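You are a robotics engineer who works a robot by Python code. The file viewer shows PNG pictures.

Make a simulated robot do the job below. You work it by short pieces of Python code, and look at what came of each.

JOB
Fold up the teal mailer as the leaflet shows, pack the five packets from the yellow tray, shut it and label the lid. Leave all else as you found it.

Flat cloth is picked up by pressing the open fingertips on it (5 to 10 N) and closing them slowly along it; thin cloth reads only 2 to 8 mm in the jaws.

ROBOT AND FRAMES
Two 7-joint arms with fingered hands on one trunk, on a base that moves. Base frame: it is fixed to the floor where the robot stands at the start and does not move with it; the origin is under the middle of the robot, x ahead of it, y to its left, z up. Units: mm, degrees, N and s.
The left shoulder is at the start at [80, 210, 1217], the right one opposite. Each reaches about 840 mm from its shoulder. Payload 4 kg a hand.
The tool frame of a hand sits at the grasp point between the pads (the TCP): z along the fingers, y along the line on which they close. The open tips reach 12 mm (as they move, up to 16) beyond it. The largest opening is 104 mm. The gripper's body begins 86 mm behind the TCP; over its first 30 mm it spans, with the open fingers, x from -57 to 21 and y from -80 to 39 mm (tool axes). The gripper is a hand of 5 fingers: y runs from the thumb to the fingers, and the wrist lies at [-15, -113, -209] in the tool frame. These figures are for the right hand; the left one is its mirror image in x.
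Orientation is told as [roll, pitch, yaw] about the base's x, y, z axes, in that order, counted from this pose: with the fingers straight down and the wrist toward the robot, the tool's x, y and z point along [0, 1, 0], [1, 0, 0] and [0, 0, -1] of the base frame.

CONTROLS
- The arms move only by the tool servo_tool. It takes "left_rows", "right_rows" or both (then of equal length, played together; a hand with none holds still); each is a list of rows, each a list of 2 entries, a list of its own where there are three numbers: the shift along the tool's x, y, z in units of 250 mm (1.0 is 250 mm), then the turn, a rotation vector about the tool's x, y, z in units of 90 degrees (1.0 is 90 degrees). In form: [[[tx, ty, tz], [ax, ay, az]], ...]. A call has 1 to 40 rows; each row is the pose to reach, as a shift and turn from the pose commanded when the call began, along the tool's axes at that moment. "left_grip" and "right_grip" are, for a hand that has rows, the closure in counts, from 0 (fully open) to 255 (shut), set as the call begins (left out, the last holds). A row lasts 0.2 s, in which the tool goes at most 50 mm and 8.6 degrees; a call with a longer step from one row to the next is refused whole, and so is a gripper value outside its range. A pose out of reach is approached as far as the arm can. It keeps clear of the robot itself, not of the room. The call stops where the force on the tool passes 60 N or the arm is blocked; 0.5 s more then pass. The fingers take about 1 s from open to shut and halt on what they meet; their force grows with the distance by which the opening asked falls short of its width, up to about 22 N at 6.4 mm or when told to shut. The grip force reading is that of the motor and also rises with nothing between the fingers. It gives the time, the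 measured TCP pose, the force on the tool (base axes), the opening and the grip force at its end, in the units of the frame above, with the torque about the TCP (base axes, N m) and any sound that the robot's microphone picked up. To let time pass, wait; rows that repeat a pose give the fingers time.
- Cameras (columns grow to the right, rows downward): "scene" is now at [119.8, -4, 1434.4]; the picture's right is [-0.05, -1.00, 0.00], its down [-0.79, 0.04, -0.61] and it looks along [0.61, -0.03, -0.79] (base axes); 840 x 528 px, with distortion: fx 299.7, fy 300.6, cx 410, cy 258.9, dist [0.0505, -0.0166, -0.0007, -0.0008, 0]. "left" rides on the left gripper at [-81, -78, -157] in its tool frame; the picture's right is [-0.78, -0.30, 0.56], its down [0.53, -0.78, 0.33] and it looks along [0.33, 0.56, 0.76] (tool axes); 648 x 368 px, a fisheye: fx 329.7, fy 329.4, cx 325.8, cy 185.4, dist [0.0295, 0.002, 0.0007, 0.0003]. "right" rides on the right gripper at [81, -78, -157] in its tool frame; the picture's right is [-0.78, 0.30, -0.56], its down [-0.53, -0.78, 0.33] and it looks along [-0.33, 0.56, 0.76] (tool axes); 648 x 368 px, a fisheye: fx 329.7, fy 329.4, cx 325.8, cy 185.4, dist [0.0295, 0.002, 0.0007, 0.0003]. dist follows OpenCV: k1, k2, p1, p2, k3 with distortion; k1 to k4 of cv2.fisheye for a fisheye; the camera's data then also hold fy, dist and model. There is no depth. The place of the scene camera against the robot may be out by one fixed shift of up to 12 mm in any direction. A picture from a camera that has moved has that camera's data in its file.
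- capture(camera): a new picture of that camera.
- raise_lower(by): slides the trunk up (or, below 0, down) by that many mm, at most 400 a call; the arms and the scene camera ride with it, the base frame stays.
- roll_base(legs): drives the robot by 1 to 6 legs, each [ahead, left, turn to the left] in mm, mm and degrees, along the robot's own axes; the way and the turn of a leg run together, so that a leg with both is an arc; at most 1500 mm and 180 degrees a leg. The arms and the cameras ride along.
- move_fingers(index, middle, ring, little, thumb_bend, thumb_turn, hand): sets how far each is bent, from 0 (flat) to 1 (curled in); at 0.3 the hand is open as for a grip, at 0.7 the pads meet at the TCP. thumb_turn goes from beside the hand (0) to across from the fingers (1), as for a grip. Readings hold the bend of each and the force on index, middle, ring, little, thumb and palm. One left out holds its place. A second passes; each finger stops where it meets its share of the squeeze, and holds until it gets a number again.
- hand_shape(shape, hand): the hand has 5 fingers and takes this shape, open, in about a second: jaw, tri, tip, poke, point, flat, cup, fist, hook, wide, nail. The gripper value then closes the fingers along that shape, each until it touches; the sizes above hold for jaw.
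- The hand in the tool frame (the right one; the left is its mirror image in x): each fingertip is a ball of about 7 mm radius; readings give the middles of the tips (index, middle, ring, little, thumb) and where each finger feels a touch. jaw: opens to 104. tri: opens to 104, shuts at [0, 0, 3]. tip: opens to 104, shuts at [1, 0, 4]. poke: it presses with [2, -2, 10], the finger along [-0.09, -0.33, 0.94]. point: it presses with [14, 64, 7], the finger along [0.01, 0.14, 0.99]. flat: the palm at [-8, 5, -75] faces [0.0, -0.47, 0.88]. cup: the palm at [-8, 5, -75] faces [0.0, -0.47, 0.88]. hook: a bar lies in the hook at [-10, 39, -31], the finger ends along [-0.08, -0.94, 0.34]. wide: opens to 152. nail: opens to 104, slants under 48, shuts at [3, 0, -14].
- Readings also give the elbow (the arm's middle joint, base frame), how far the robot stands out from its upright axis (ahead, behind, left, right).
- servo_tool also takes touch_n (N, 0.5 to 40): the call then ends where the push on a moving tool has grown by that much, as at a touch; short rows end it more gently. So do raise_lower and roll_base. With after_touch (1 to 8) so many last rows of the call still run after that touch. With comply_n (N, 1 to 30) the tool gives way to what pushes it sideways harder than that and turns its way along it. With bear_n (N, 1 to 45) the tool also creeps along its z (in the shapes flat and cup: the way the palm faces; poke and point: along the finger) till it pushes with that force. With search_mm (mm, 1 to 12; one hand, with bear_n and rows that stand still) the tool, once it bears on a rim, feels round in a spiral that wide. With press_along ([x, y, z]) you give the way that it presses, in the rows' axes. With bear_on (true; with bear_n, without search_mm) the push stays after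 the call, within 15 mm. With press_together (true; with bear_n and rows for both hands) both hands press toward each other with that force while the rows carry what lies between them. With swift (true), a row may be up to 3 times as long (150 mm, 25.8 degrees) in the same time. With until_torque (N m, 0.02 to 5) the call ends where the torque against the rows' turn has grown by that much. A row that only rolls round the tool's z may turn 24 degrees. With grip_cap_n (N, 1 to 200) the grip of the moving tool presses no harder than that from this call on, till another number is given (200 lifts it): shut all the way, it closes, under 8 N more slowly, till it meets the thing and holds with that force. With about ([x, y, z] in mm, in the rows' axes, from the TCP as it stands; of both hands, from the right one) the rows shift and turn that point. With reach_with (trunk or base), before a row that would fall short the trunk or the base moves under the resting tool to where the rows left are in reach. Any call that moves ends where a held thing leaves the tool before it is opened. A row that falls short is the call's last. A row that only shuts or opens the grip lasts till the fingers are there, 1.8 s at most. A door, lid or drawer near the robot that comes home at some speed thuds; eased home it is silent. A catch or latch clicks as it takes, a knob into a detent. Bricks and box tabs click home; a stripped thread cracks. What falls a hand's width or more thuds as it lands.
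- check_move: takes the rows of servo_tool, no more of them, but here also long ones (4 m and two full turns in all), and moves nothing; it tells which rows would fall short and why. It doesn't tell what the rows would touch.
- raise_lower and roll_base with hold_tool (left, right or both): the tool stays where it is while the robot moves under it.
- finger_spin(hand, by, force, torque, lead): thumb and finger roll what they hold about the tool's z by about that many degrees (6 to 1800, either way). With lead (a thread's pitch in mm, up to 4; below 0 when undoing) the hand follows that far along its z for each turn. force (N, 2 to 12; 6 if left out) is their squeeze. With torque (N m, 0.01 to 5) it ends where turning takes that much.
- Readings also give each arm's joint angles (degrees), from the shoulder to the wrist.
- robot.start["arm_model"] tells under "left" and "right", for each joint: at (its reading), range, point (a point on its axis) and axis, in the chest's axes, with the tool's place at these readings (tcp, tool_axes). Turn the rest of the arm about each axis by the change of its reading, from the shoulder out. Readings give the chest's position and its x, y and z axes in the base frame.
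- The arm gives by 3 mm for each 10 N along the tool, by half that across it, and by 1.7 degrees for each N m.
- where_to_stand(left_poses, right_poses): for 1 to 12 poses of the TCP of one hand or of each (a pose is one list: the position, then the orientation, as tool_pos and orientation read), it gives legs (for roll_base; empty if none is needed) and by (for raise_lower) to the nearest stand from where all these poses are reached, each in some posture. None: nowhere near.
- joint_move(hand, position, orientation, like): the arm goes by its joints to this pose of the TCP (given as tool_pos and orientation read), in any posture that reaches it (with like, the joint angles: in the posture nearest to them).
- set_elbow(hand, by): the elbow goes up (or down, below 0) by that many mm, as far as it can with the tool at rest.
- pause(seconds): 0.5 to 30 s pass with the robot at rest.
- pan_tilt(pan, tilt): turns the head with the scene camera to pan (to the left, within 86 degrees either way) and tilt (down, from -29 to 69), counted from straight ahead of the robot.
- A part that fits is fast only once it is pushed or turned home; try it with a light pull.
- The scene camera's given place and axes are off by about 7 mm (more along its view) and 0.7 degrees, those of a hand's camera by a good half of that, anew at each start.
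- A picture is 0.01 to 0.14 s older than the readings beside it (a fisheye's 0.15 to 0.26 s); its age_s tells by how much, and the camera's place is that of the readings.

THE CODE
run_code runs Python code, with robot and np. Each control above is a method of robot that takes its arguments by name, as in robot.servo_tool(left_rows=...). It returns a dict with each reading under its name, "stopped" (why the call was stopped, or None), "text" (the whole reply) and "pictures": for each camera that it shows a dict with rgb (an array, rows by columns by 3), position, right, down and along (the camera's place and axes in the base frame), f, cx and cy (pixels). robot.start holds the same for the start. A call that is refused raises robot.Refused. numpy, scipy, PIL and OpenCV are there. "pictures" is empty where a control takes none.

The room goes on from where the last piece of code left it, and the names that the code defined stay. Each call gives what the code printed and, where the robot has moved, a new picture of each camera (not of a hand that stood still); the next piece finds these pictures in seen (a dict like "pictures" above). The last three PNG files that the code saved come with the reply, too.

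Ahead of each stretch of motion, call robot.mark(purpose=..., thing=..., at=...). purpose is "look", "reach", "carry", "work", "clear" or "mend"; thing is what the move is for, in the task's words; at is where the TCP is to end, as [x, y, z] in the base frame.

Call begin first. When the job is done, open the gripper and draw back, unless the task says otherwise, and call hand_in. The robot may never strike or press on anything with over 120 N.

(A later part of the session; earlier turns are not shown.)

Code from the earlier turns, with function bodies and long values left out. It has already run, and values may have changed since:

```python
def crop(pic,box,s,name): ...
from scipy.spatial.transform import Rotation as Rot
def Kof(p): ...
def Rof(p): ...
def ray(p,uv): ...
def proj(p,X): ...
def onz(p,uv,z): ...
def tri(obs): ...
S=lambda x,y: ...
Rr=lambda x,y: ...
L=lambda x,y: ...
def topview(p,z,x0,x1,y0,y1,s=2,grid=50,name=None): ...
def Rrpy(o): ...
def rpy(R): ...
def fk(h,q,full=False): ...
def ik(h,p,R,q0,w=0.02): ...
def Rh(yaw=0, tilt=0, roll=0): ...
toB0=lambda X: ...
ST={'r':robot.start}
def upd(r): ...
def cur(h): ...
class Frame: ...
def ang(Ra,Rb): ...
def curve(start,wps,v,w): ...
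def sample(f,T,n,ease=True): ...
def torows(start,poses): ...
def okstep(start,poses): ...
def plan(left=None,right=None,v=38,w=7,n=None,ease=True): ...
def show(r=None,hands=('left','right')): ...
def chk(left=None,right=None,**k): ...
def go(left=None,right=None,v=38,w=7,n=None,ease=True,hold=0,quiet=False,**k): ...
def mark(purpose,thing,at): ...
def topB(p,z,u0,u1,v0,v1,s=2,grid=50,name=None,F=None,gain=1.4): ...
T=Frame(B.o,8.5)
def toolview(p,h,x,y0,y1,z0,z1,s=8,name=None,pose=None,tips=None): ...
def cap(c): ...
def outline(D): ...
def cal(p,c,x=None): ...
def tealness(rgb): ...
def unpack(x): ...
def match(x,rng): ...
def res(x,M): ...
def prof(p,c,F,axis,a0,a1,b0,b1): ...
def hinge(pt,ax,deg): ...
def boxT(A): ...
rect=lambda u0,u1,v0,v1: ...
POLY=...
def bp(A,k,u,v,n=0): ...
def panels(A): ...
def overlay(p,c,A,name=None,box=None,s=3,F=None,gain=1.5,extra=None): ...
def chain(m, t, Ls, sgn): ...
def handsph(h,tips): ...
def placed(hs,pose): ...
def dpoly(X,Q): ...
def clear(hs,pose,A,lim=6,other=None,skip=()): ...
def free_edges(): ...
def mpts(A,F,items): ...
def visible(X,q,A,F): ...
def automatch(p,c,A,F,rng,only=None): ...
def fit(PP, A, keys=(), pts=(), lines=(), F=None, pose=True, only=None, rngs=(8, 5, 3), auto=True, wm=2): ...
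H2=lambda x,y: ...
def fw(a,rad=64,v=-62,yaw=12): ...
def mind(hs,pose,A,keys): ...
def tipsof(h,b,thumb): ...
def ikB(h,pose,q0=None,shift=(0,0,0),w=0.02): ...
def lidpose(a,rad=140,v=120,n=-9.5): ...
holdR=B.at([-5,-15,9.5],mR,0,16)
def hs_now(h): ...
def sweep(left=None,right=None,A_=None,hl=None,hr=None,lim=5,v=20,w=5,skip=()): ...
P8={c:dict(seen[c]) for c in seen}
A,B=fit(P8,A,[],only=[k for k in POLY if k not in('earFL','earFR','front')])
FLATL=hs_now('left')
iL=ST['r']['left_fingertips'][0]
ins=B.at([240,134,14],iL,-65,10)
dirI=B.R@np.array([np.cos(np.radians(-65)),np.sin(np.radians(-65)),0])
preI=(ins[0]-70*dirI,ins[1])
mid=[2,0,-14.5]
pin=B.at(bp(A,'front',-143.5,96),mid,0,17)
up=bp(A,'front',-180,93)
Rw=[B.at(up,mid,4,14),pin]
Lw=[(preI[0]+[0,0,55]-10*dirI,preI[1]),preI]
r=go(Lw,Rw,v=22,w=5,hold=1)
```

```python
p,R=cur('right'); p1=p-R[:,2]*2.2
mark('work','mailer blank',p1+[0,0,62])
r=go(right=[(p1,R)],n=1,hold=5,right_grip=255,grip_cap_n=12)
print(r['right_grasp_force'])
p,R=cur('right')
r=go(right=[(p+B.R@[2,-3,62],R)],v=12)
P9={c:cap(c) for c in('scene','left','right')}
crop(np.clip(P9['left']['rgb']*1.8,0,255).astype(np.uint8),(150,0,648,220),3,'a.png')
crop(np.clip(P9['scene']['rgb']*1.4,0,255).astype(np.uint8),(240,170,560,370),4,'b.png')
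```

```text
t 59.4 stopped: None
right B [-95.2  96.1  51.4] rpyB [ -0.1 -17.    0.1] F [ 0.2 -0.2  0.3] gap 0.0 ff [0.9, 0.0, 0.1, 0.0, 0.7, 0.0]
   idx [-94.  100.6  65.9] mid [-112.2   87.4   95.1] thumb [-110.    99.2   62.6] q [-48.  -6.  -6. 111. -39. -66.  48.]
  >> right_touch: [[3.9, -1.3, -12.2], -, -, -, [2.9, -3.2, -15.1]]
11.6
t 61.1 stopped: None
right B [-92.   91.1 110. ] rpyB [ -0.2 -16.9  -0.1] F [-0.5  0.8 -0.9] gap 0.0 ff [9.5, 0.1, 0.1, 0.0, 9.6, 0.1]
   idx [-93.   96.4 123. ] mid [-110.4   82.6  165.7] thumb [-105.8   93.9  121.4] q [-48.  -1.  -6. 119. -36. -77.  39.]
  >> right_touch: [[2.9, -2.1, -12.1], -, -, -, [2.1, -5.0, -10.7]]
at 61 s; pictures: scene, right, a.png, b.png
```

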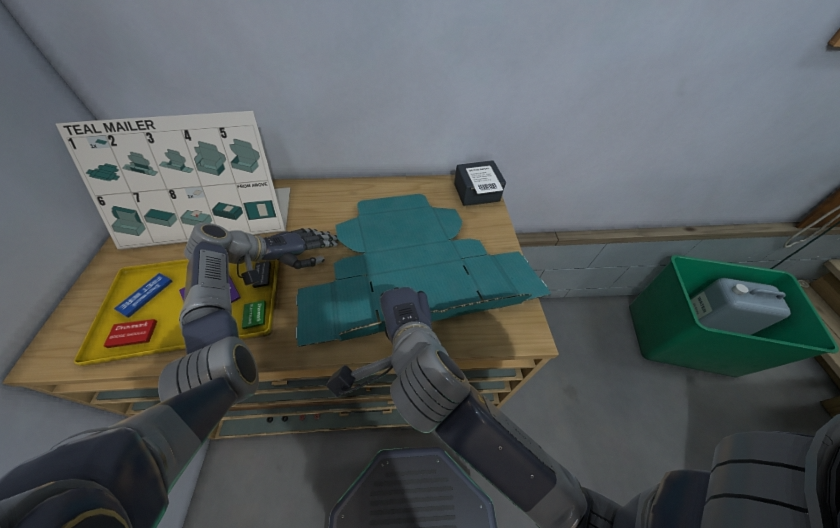

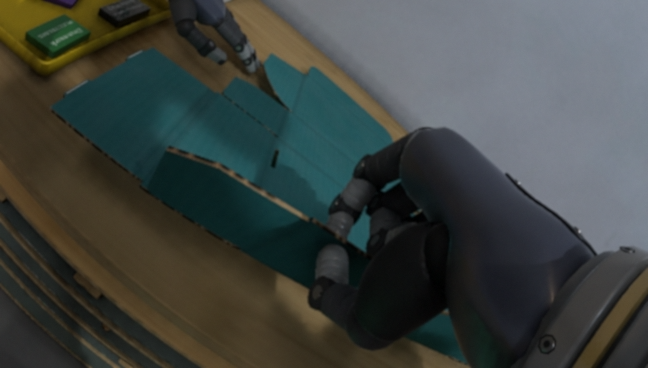

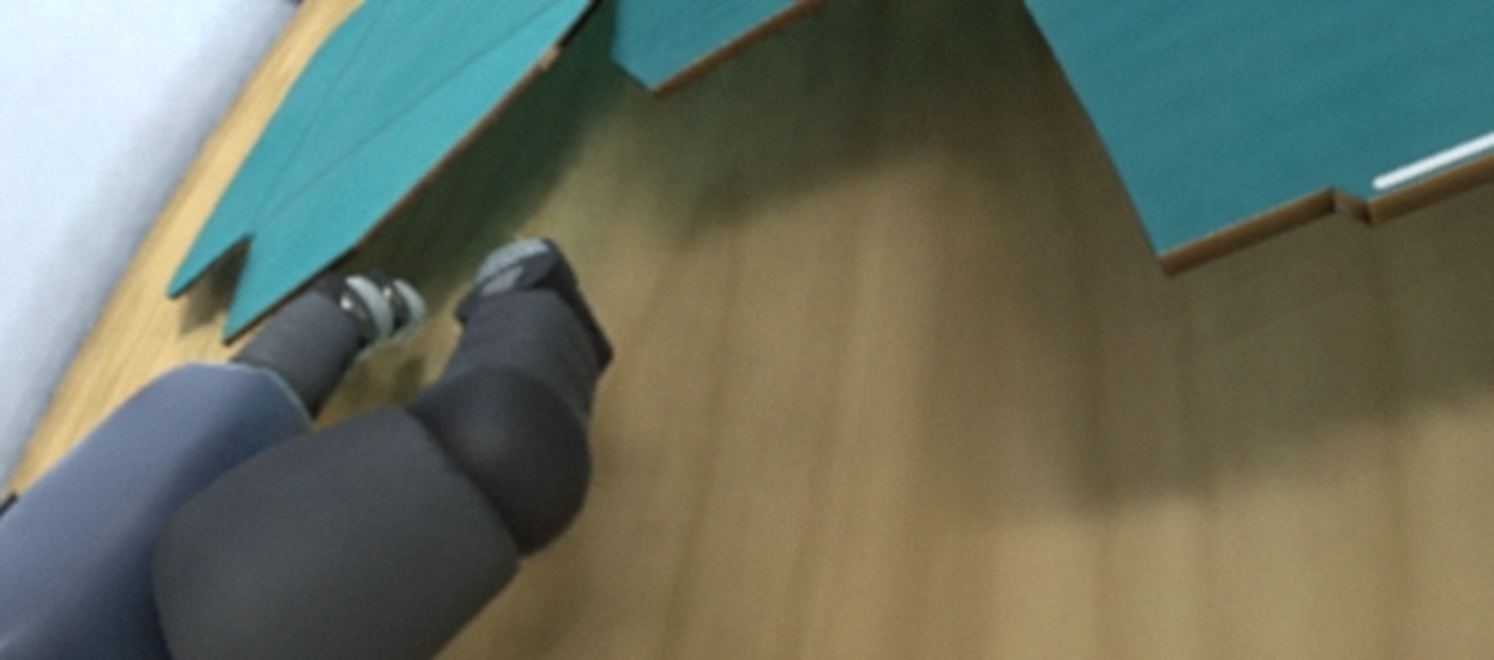

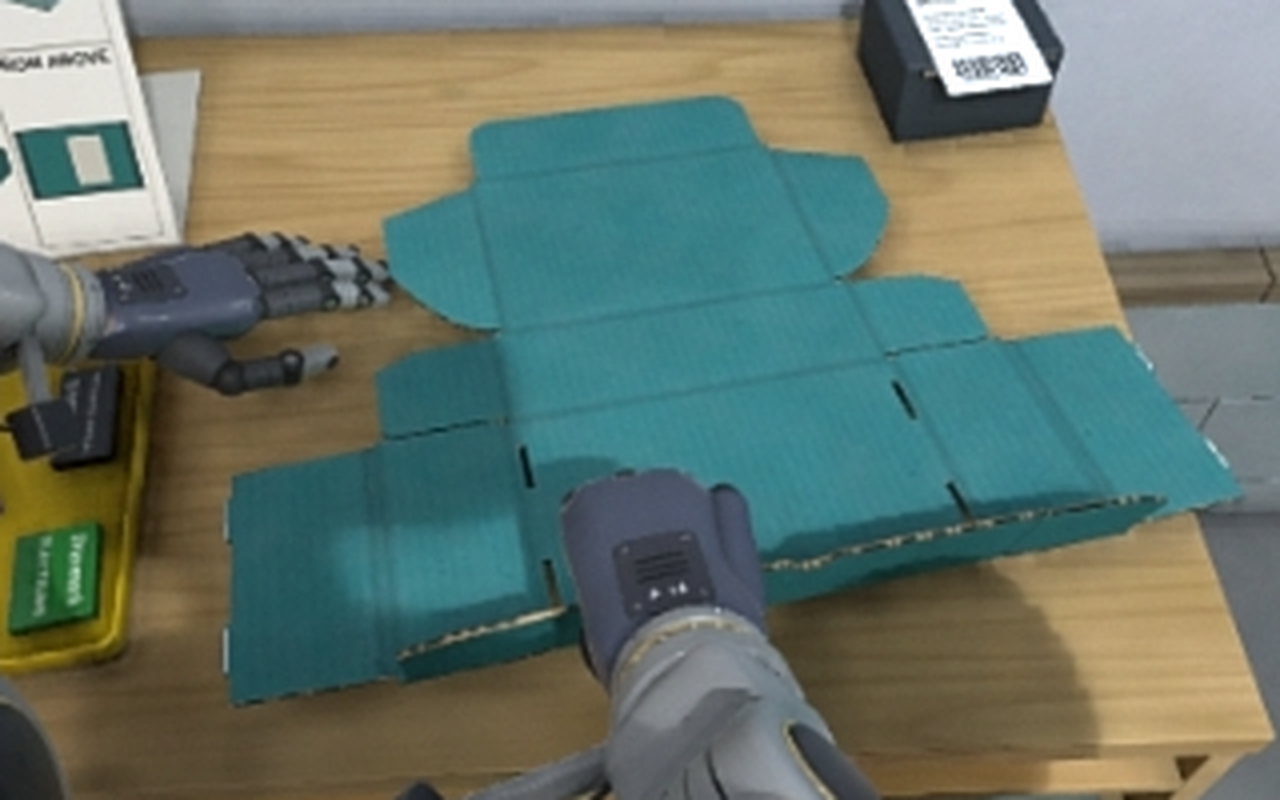

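```python
Q={c:cal(P9[c],c) for c in P9}
sS=lambda x,y:(240+x/4-.5,170+y/4-.5); sL=lambda x,y:(150+x/3-.5,y/3-.5)
for nm,o in {'dust far':[('scene',sS(384,219)),('left',sL(226,338)),('right',(272,54))],'dust near':[('scene',sS(389,268)),('left',sL(358,245)),('right',(263,65))],'ear':[('scene',sS(375,378)),('left',sL(657,90))],'wing':[('scene',sS(232,478)),('left',sL(1163,262))]}.items():
    X,e=tri([(Q[c],np.array(uv)) for c,uv in o]); print(nm,B.l(X),e)
```

```text
dust far [270.9 185.8  25. ] [array([0.8, 0.1]), array([-0.6, -0. ]), array([-1. , -0.8])]
dust near [216.1 185.   29.1] [array([1.2, 1.1]), array([-3.1,  1. ]), array([-0.1, -1.5])]
ear [124.3 202.4  37.8] [array([-0.1, -0.2]), array([1.3, 0.2])]
wing [ 60.8 284.   49.7] [array([-0.1,  0.2]), array([-1.3, -0.6])]
at 61 s; pictures: none, as the robot has not moved
```

```python
p,R=cur('right')
mark('reach','lid of the mailer',B.at([238,136,14.5],iL,-65,16)[0])
Lw=[B.at([211,199,15],iL,-65,12),B.at([222,173,14.5],iL,-65,15),B.at([238,136,14.5],iL,-65,16)]
Rw=[(p+[0,0,20],R),(p+[0,0,23],R),(p+[0,0,24],R)]
r=go(left=Lw[:1],right=Rw[:1],v=12,quiet=True)
r=go(left=Lw[1:],v=14)
crop(np.clip(cap('right')['rgb']*1.8,0,255).astype(np.uint8),(100,0,400,200),4,'a.png')
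print(r['right_finger forces'])
```

```text
t 63.6 stopped: None
left B [213.3 218.4 -34.6] rpyB [  0.3 -16.4 -65.1] F [ 0.2 -0.5  0.2] gap 55.9 ff [0.0, 0.2, 0.0, 0.0, 0.0, 0.0]
   idx [238.3 135.9  15.6] mid [262.6 135.   13.7] thumb [178.9 175.   26.4] q [ 13.  51.  10.  20.  50. -64. -96.]
  >> right_touch: [[2.3, -1.4, -11.1], -, -, -, [1.3, -4.8, -11.4]]
[9.9, 0.0, 0.0, 0.1, 9.9, 0.1]
at 64 s; pictures: scene, right, left, a.png
```

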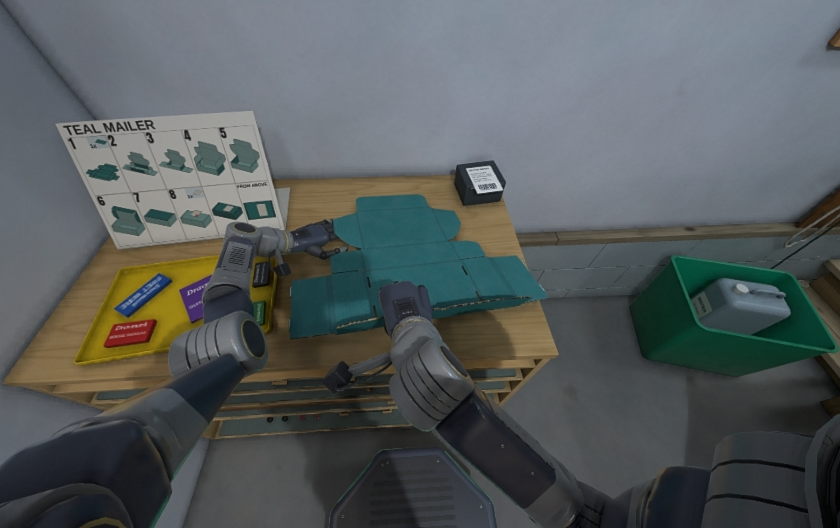

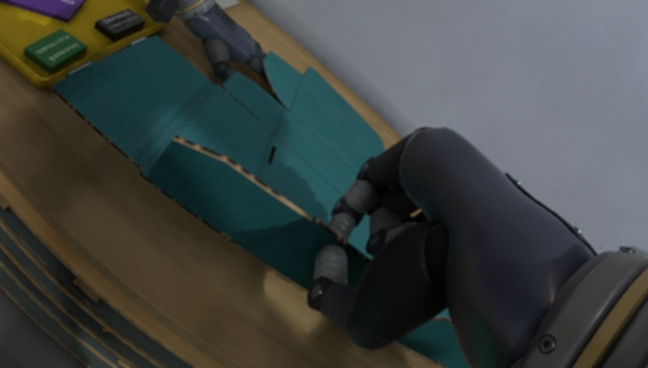

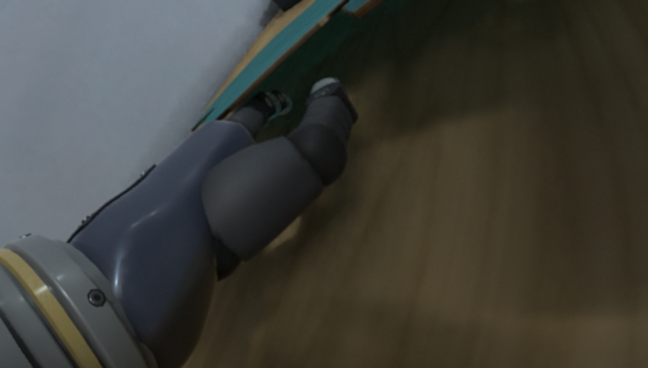

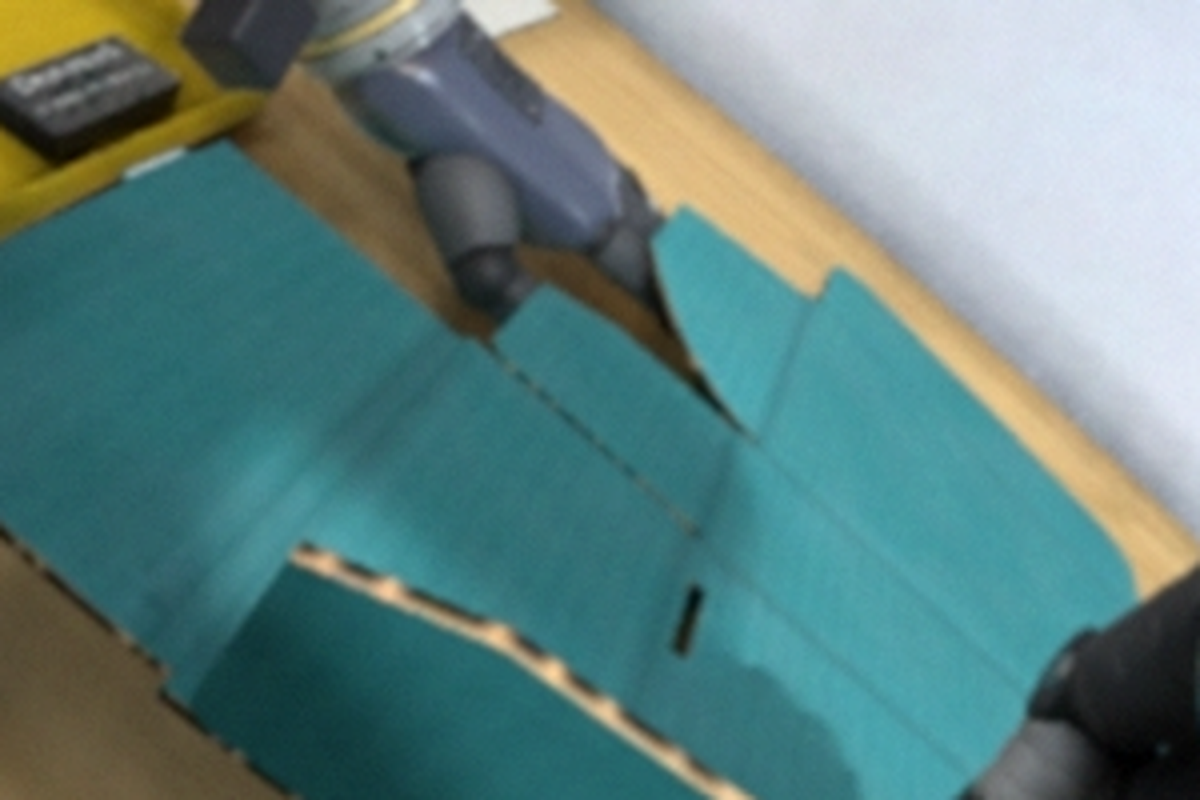

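```python
p,R=cur('right'); pb=B.l(p)
mark('carry','mailer blank',B.w([pb[0],pb[1],50]))
r=go(right=[(B.w([pb[0]+3,pb[1]+2,50.5]),R)],v=16)
p,R=cur('right')
mark('reach','teal mailer base',holdR[0])
r=go(right=[(p,R)],n=1,hold=2,right_grip=185,quiet=True)
r=go(right=[(p-R[:,2]*35,R),B.pose([-70,10,112],0,16)],v=25)
r=upd(robot.move_fingers(hand='right',index=.5,middle=.5,ring=.5,little=.5,thumb_bend=.95,thumb_turn=0.0)); print(r['right_fingertips'],r['right_bend'])
P10={c:cap(c) for c in('scene','left','right')}
_=overlay(P10['scene'],'scene',A,'b.png',box=(240,150,560,390),s=4)
```

```text
t 65.3 stopped: None
right B [-88.6  94.1  50.2] rpyB [ -0.1 -17.   -0.1] F [-0.5 -0.6  0.3] gap 0.0 ff [9.9, 0.0, 0.1, 0.0, 9.9, 0.0]
   idx [-89.6  98.5  64.4] mid [-107.    85.4  105.8] thumb [-103.3   98.2   60.8] q [-47.  -6.  -7. 111. -38. -66.  47.]
  >> right_touch: [[6.0, -2.4, -10.2], -, -, -, [2.2, -5.0, -10.5]]
t 68.8 stopped: None
right B [-73.   10.3 110.6] rpyB [  0.2 -16.1   0.1] F [-0.2 -0.3 -0.1] gap 29.6 ff [0.1, 0.0, 0.1, 0.0, 0.0, 0.0]
   idx [-55.7  12.4 129.6] mid [-89.9   0.8 154.1] thumb [-98.6  12.6 119.1] q [-37.  -6.   4. 125. -19. -68.  22.]
[[5.5, 13.9, -8.5], [-9.7, 1.3, -33.5], [-27.2, -4.9, -42.2], [-37.6, -7.3, -49.3], [15.3, 10.4, -20.1]] [0.72, 0.85, 0.87, 0.88, 0.95, 0.99]
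at 70 s; pictures: scene, right, b.png
```

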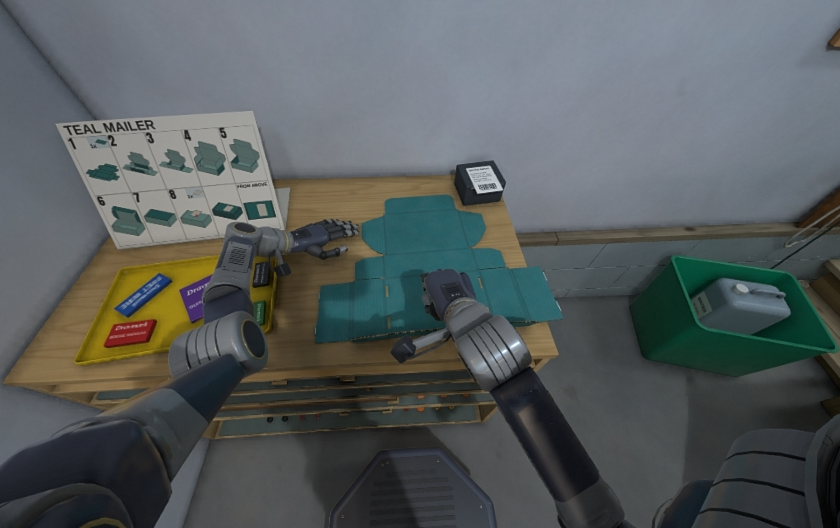

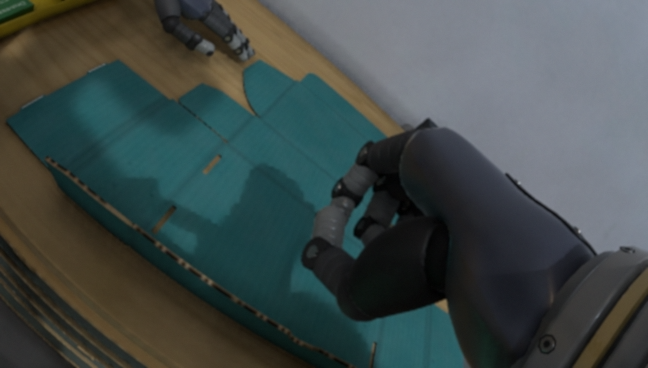

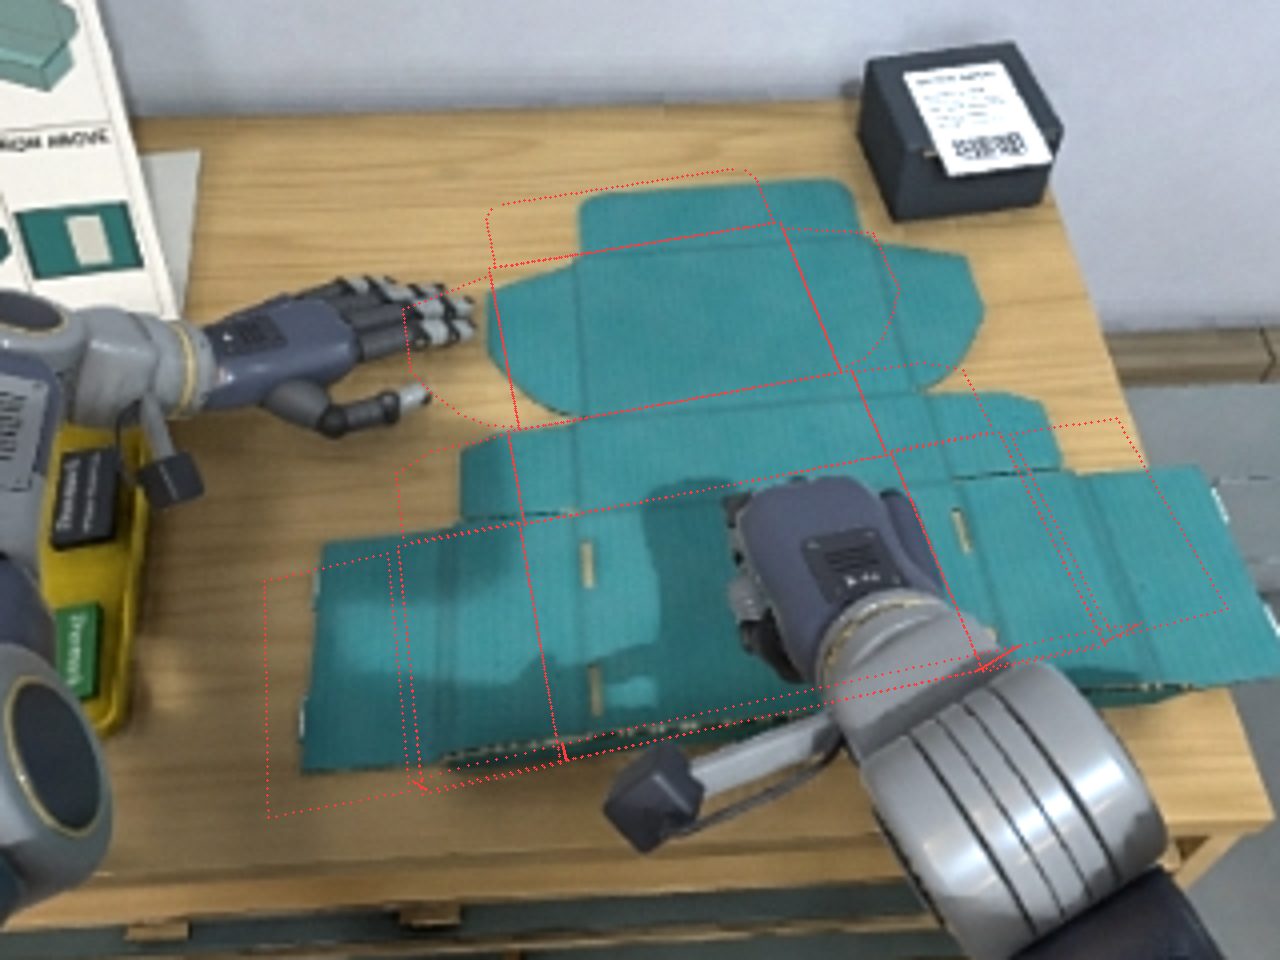

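```python
Bg=Frame(T.w([-72,-95,0]),8.5+2)
A,B=fit(P10,A,[],only=[k for k in POLY if k not in('earFL','earFR','front')],F=Bg,rngs=(12,8,5,3))
_=overlay(P10['scene'],'scene',A,'b.png',box=(240,150,580,390),s=4)
show()
JO=handsph('right',[[5.8,57,3.4],[-11.3,59.6,4.1],[-28.1,59.5,-.6],[-42.7,57.3,-18],[0,-83,-15]]); mO=[-11.3,59.6,4.1]
for u in (-35,-28,-20):
  for tl in (2,5):
    ps=B.at([u,82,10],mO,0,tl); print(u,tl,clear(JO,ps,A,8,skip=('base',)),round(mind(JO,ps,dict(A,back=134),['back','lid','tuck','dustL','earBL'])))
def lidpose(a,rad=158,v=118,n=-9.5):
    yaw=np.interp(a,[0,15,40,65,90,134],[-65,-68,-76,-84,-86,-84]); tl=np.interp(a,[0,15,40,90,134],[28,28,30,32,30])
    return B.at(bp(dict(A,back=a),'back',79.3+rad,v,n),iL,yaw,tl)
q=None
for a in (16,25,40,65,90,110,134):
    ps=lidpose(a); q,e=ikB('left',ps,q); print(a,q.round(),round(e),clear(FLATL,ps,dict(A,back=a),lim=4))
```

```text
fit: shift [-8.2  8.   0.9] T pose [-80.5 -87.3] 2.9 {} n {'scene': 101, 'left': 8, 'right': 64} rms 0.32 []
t 70.1 stopped: None
left B [195.8 269.4 -34.6] rpyB [  0.3 -16.4 -57.9] F [-0.1  0.9  0.9] gap 55.7 ff [0.0, 0.0, 0.0, 0.0, 0.0, 0.0]
   idx [230.9 190.6  15.6] mid [255.2 192.7  13.7] thumb [167.4 221.9  28. ] q [ 13.  51.  10.  20.  50. -64. -96.]
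right B [-62.6  27.6 110.5] rpyB [  0.1 -16.1   7.2] F [-0.1  0.   0.9] gap 0.0 ff [0.1, 0.0, 0.0, 0.0, 0.1, 0.0]
   idx [-52.4  34.4 122.5] mid [-69.4  16.9 143. ] thumb [-60.1  43.3 132.7] q [-37.  -6.   4. 124. -19. -68.  22.]
-35 2 {'front:palm': 4, 'table:index3': 4, 'table:middle3': 3, 'table:ring3': 8} 25
-35 5 {'front:palm': -1, 'table:index3': 3, 'table:middle3': 3, 'table:ring3': 8} 36
-28 2 {'front:palm': 7, 'table:index3': 4, 'table:middle3': 3, 'table:ring3': 8} 19
-28 5 {'front:palm': 2, 'table:index3': 3, 'table:middle3': 3, 'table:ring3': 8} 30
-20 2 {'table:index3': 4, 'table:middle3': 3, 'table:ring3': 8} 11
-20 5 {'front:palm': 6, 'table:index3': 3, 'table:middle3': 3, 'table:ring3': 8} 22
16 [  10.   59.   16.    2.   58.  -64. -113.] 25 {'lid:index3': 3, 'dustL:middle1': -1, 'dustL:thumb3': 0, 'dustL:middle2': 2, 'dustL:index2': -7, 'dustL:index1': -8, 'dustL:palm': -1, 'dustL:ring1': 3, 'dustL:index3': -3, 'table:thumb1': 2}
25 [  10.   61.   14.    2.   59.  -68. -112.] 21 {'lid:index3': 3, 'dustL:middle1': 1, 'dustL:thumb3': 4, 'dustL:index2': -7, 'dustL:index1': -9, 'dustL:palm': -2, 'dustL:index3': -3}
40 [  11.   64.   13.    2.   58.  -74. -111.] 12 {'lid:index3': 3, 'dustL:index2': -7, 'dustL:index1': -8, 'dustL:palm': -1, 'dustL:index3': -3}
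65 [  10.   59.   11.   18.   58.  -89. -104.] 0 {'lid:index3': 3, 'dustL:index2': -2, 'dustL:index1': -3, 'dustL:palm': 2, 'dustL:index3': -1}
90 [  8.  43.  12.  49.  61. -99. -93.] 0 {'lid:index3': 3, 'dustL:index2': 0, 'dustL:index1': -2, 'dustL:palm': 3, 'dustL:index3': 1}
110 [   6.   31.   13.   67.   62. -102.  -87.] 0 {'lid:index3': 3, 'dustL:index2': 0, 'dustL:index1': -3, 'dustL:palm': 2, 'dustL:index3': 1}
134 [   6.   18.   14.   79.   64. -102.  -88.] 0 {'lid:index3': 3, 'dustL:index2': 1, 'dustL:index1': -3, 'dustL:palm': 2, 'dustL:index3': 1}
at 70 s; pictures: b.png
```

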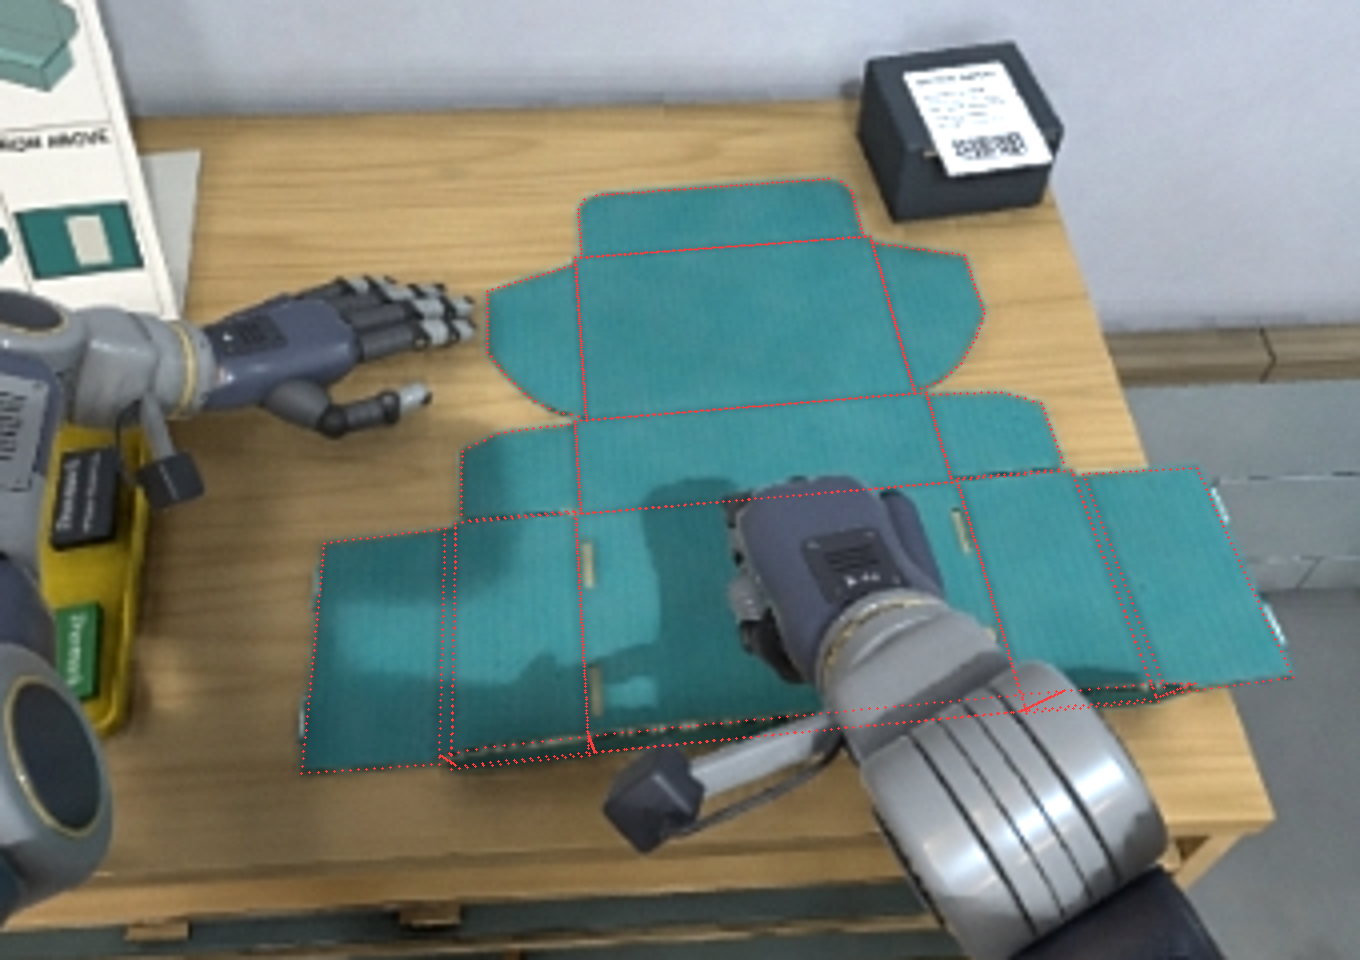

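```python
pin=B.at(bp(A,'front',-136,92),[0,0,3],0,17)
mark('mend','front wall of the mailer',pin[0])
r=upd(robot.raise_lower(by=-60,hold_tool='both'))
r=upd(robot.hand_shape(shape='jaw',hand='right'))
Rw=[B.at(bp(A,'front',-178,86),[0,0,3],0,17),pin]; Lw=[B.at([226,203,15],iL,-64,16)]
J50=handsph('right',tipsof('right',.53,(0,-28,4)))
sweep(Lw,Rw,hr=J50); 
r=go(Lw,Rw,v=22,w=5,right_grip=150)
p,R=cur('right')
r=go(right=[(p,R)],n=1,hold=3,right_grip=255,grip_cap_n=14)
print(r['right_fingertips'])
```

```text
{'l:table:thumb1': (3, '1/6'), 'l:other': (255, '6/6', 'other:thumb3-index2'), 'r:other': (255, '6/6', 'other:index2-thumb3')}
t 74.3 stopped: None
left B [199.7 286.9 -34.7] rpyB [  0.  -16.  -63.8] F [-0.1 -0.2  0.5] gap 57.0 ff [0.0, 0.1, 0.1, 0.0, 0.0, 0.0]
   idx [226.7 204.6  15. ] mid [251.1 204.2  12.8] thumb [166.6 242.7  27.8] q [ 16.  56.   8.  23.  48. -75. -93.]
right B [-95.8  91.9  58.3] rpyB [  0.  -16.9  -0.1] F [ 1.1 -0.2  0.3] gap 42.2 ff [0.0, 0.0, 0.0, 0.0, 0.0, 0.0]
   idx [-68.   97.7  62.5] mid [-67.1  80.9  63.3] thumb [-121.7   93.2   47.5] q [-52.   1.  -4. 120. -41. -84.  45.]
t 77.1 stopped: None
right B [-96.   92.   58.4] rpyB [  0.  -16.8   0.1] F [ 0.7  0.1 -0.1] gap 0.0 ff [7.7, 2.1, 2.0, 1.1, 12.8, 0.0]
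   idx [-91.9  99.2  55.2] mid [-91.5  81.7  56.7] thumb [-104.1   92.7   53.9] q [-52.   0.  -4. 120. -41. -84.  44.]
  >> right_touch: [[7.2, -0.1, 4.5], [-11.8, -1.0, 3.9], [-26.4, -1.3, 0.9], [-41.7, -3.1, -11.9], [1.4, -3.9, 2.3]]
[[7.2, 3.0, 4.3], [-10.3, 3.8, 2.9], [-27.1, 3.5, 0.3], [-41.8, 1.8, -11.6], [0.7, -9.1, 2.0]]
at 77 s; pictures: scene, right, left
```

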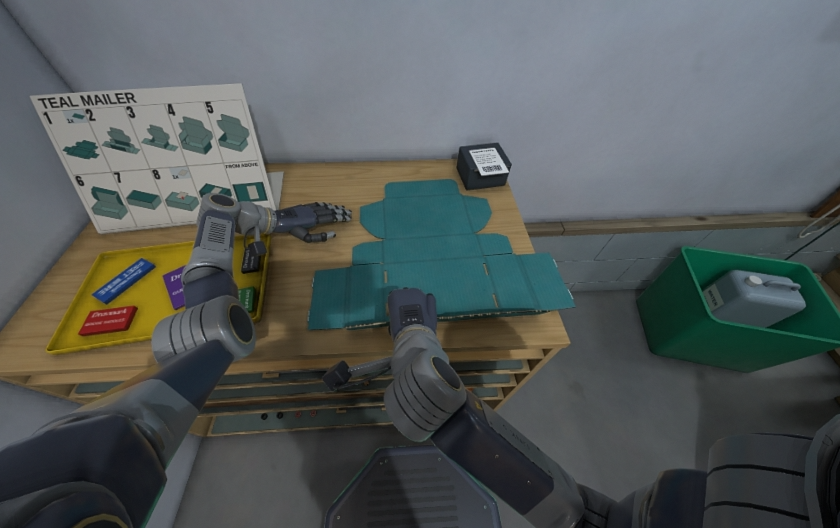

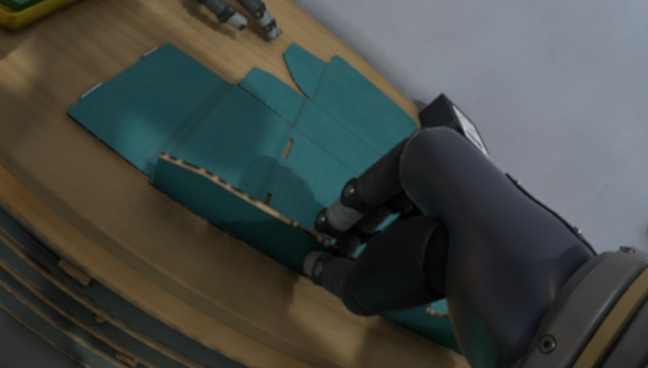

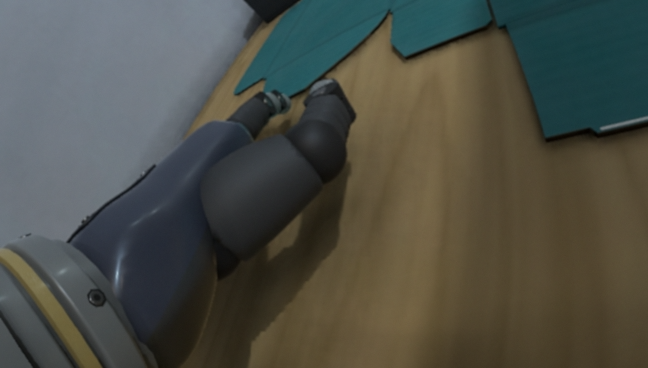

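```python
pin0=cur('right'); p,R=pin0
Rt=B.R@Rot.from_euler('xy',[7,9],degrees=True).as_matrix()@B.R.T
liftp=(p+B.R@[8,-12,85],Rt@R)
mark('mend','mailer blank',liftp[0])
r=go(right=[liftp],v=14,w=3)
P9={c:cap(c) for c in('scene','left','right')}
crop(np.clip(P9['left']['rgb']*1.8,0,255).astype(np.uint8),(150,0,648,220),3,'a.png')
crop(np.clip(P9['scene']['rgb']*1.4,0,255).astype(np.uint8),(260,150,600,370),4,'b.png')
crop(np.clip(P9['right']['rgb']*1.8,0,255).astype(np.uint8),(100,0,400,200),4,'c.png')
```

```text
t 79.0 stopped: None
right B [-88.3  80.3 143.7] rpyB [ 6.9 -8.  -1.8] F [-0.2  0.2  0.2] gap 0.0 ff [8.3, 1.6, 1.3, 0.8, 12.2, 0.0]
   idx [-83.8  87.7 142. ] mid [-84.3  70.3 140.2] thumb [-97.1  81.5 140.6] q [ -46.   20.    2.  127.  -26. -106.   28.]
  >> right_touch: [[6.7, -0.3, 5.0], [-10.3, -2.1, 3.3], [-27.4, -2.7, -0.3], [-42.2, -3.8, -12.4], [0.8, -4.3, 2.3]]
at 79 s; pictures: scene, right, a.png, b.png, c.png
```

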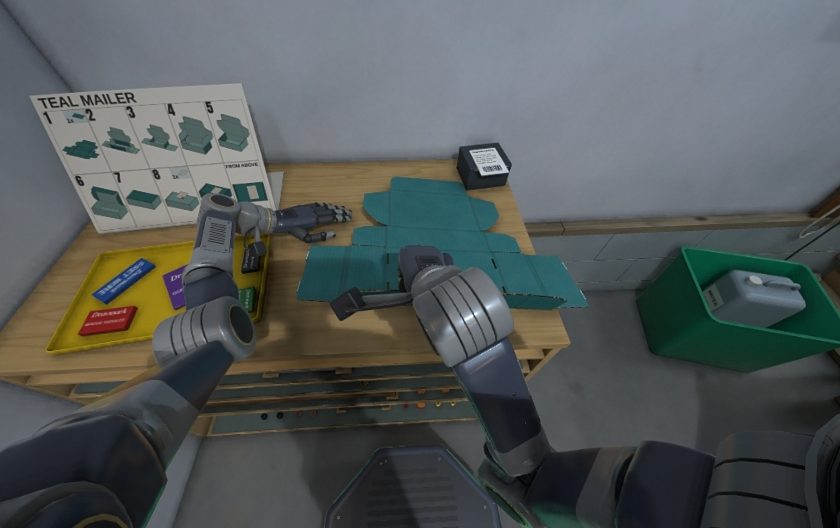

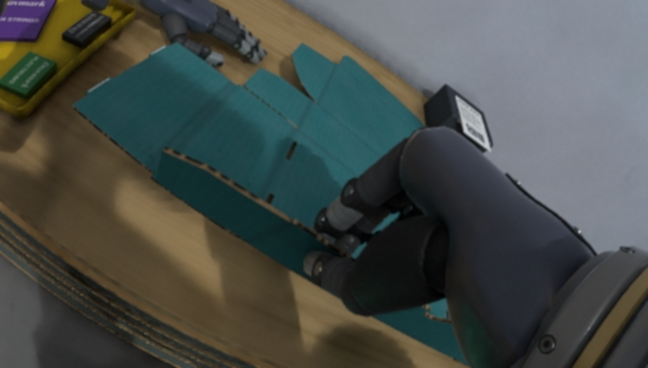

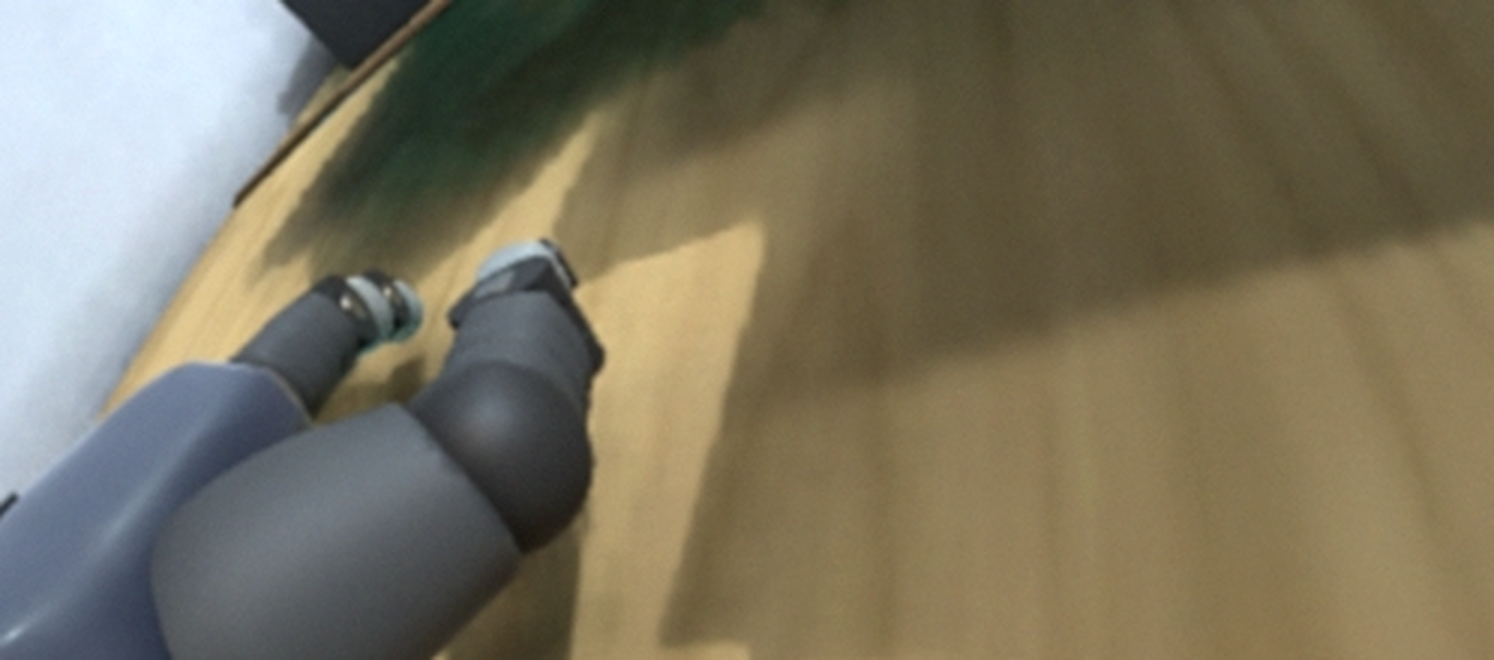

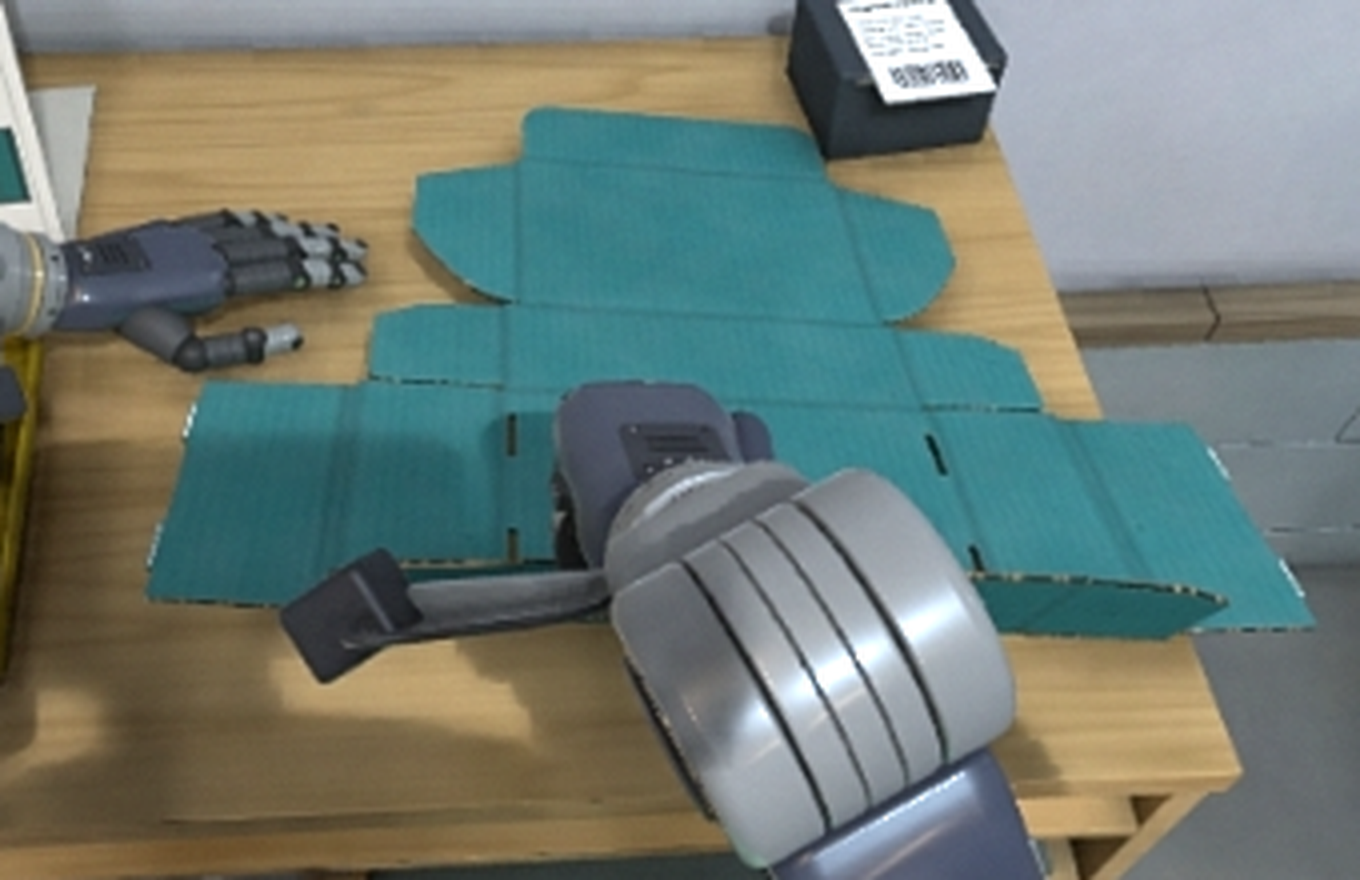

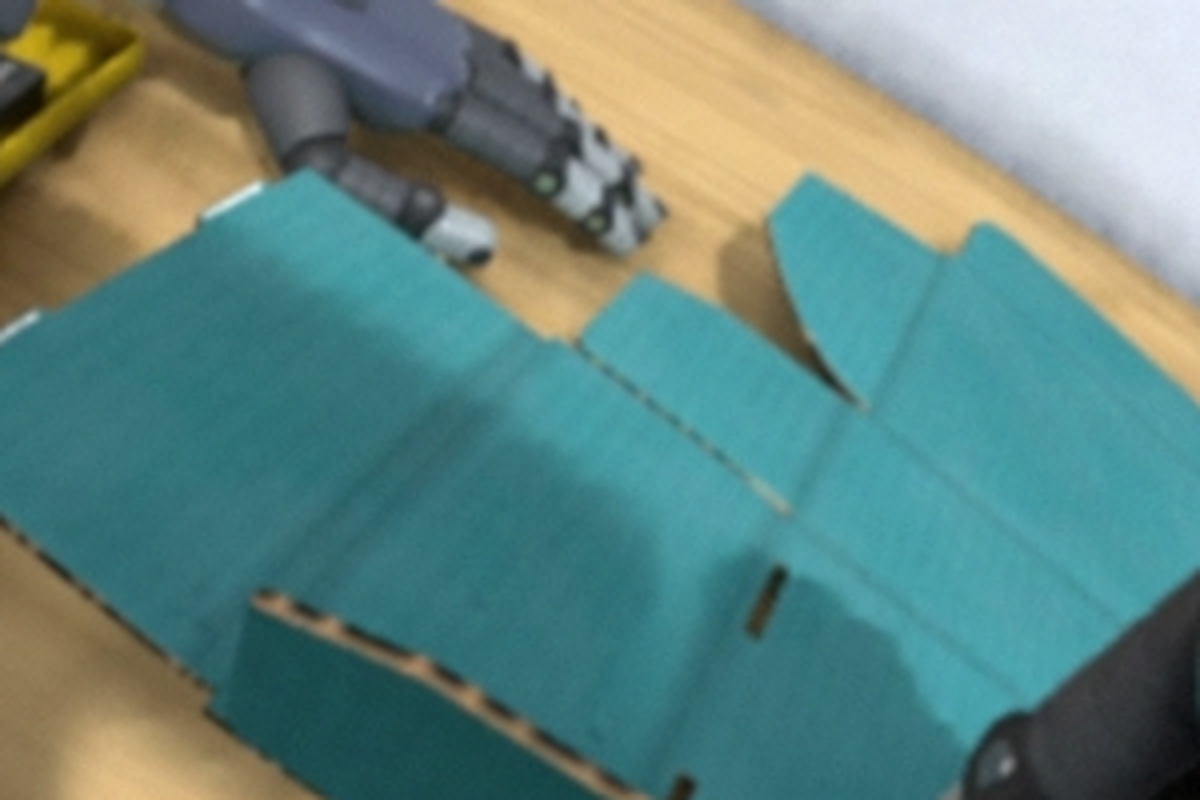

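```python
ins=B.at([240,118,31],iL,-76,28)
Lw=[B.at([230,180,24],iL,-71,23),ins]
print(ikB('left',ins),clear(FLATL,ins,dict(A,back=13),10)); chk(Lw)
mark('mend','lid of the mailer',ins[0])
r=go(left=Lw,v=20,w=4)
r=go(right=[(pin0[0]+[0,0,-0.5],pin0[1])],v=16,w=3); show(hands=['left'])
P11={c:cap(c) for c in('scene','left','right')}
_=overlay(P11['scene'],'scene',A,'b.png',box=(240,130,600,370),s=4)
```

```text
(array([   9.9,   64.9,   12.8,    2. ,   56.4,  -70.9, -109.6]), np.float64(35.84265963752336)) {'lid:index3': 1, 'lid:middle3': 4, 'dustL:ring2': 3, 'dustL:little3': 9, 'dustL:middle1': -1, 'dustL:thumb3': -1, 'dustL:middle2': 1, 'dustL:middle3': 3, 'dustL:index2': -8, 'dustL:index1': -9, 'dustL:palm': 0, 'dustL:ring3': 5, 'dustL:ring1': 1, 'dustL:index3': -5, 'dustL:little1': 5, 'dustL:little2': 5, 'table:thumb2': 0, 'table:thumb1': -3, 'table:thumb3': 8}
4 rows: left hand would fall short: row 2, 3, 4 (row 2: joint 4 at its end (1 is at the shoulder); short by 24.0 mm and 6.0 degrees; the last pose is in reach with the trunk moved by -150.0 mm; with reach_with the robot looks for a place from which the rows are in reach)
left fingertips at the last pose, as now bent (base frame): [[842.0, 104.0, 831.0], [867.0, 104.0, 831.0], [882.0, 121.0, 831.0], [891.0, 155.0, 830.0], [781.0, 144.0, 831.0]]
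t 80.6 stopped: None
left B [206.1 272.9 -33.7] rpyB [ -0.3 -19.7 -67.7] F [ 0.1 -0.8 -0.1] gap 56.1 ff [0.1, 0.1, 0.0, 0.0, 0.0, 0.1]
   idx [226.3 192.2  21.4] mid [250.7 190.   19.9] thumb [169.7 234.7  30.5] q [  16.   64.   10.    6.   51.  -73. -103.]
  >> left hand out of reach, approached as far as the arm can: row 2 (row 2: joint 4 at its end (1 is at the shoulder); short by 8.0 mm and 3.0 degrees)
  >> right_touch: [[7.1, -1.3, 5.3], [-9.9, -2.2, 2.8], [-27.0, -2.9, 0.0], [-42.1, -4.4, -11.7], [0.8, -3.8, 2.0]]
t 82.1 stopped: None
right B [-98.2  92.7  59.1] rpyB [  0.2 -16.6  -0.1] F [-1.8 -0.4  1.1] gap 0.0 ff [8.0, 2.1, 2.6, 0.3, 13.4, 0.1]
   idx [-94.1 100.3  56.1] mid [-94.8  81.3  56.6] thumb [-106.4   93.6   53.4] q [-51.   0.  -5. 120. -41. -84.  44.]
  >> right_touch: [[6.6, -0.6, 4.0], [-11.5, -2.3, 3.5], [-27.4, -3.4, 0.1], [-43.7, -3.6, -12.2], [0.7, -4.7, 2.3]]
t 82.1 stopped: None
left B [205.9 272.7 -33.3] rpyB [ -0.3 -19.7 -67.7] F [-0.7 -0.1 -1. ] gap 56.1 ff [0.0, 0.0, 0.0, 0.0, 0.0, 0.1]
   idx [226.1 192.1  21.8] mid [250.4 189.8  20.3] thumb [169.5 233.9  29.5] q [  16.   64.   10.    6.   51.  -73. -103.]
  >> right_touch: [[6.6, -0.6, 4.0], [-11.5, -2.3, 3.5], [-27.4, -3.4, 0.1], [-43.7, -3.6, -12.2], [0.7, -4.7, 2.3]]
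at 82 s; pictures: scene, right, left, b.png
```

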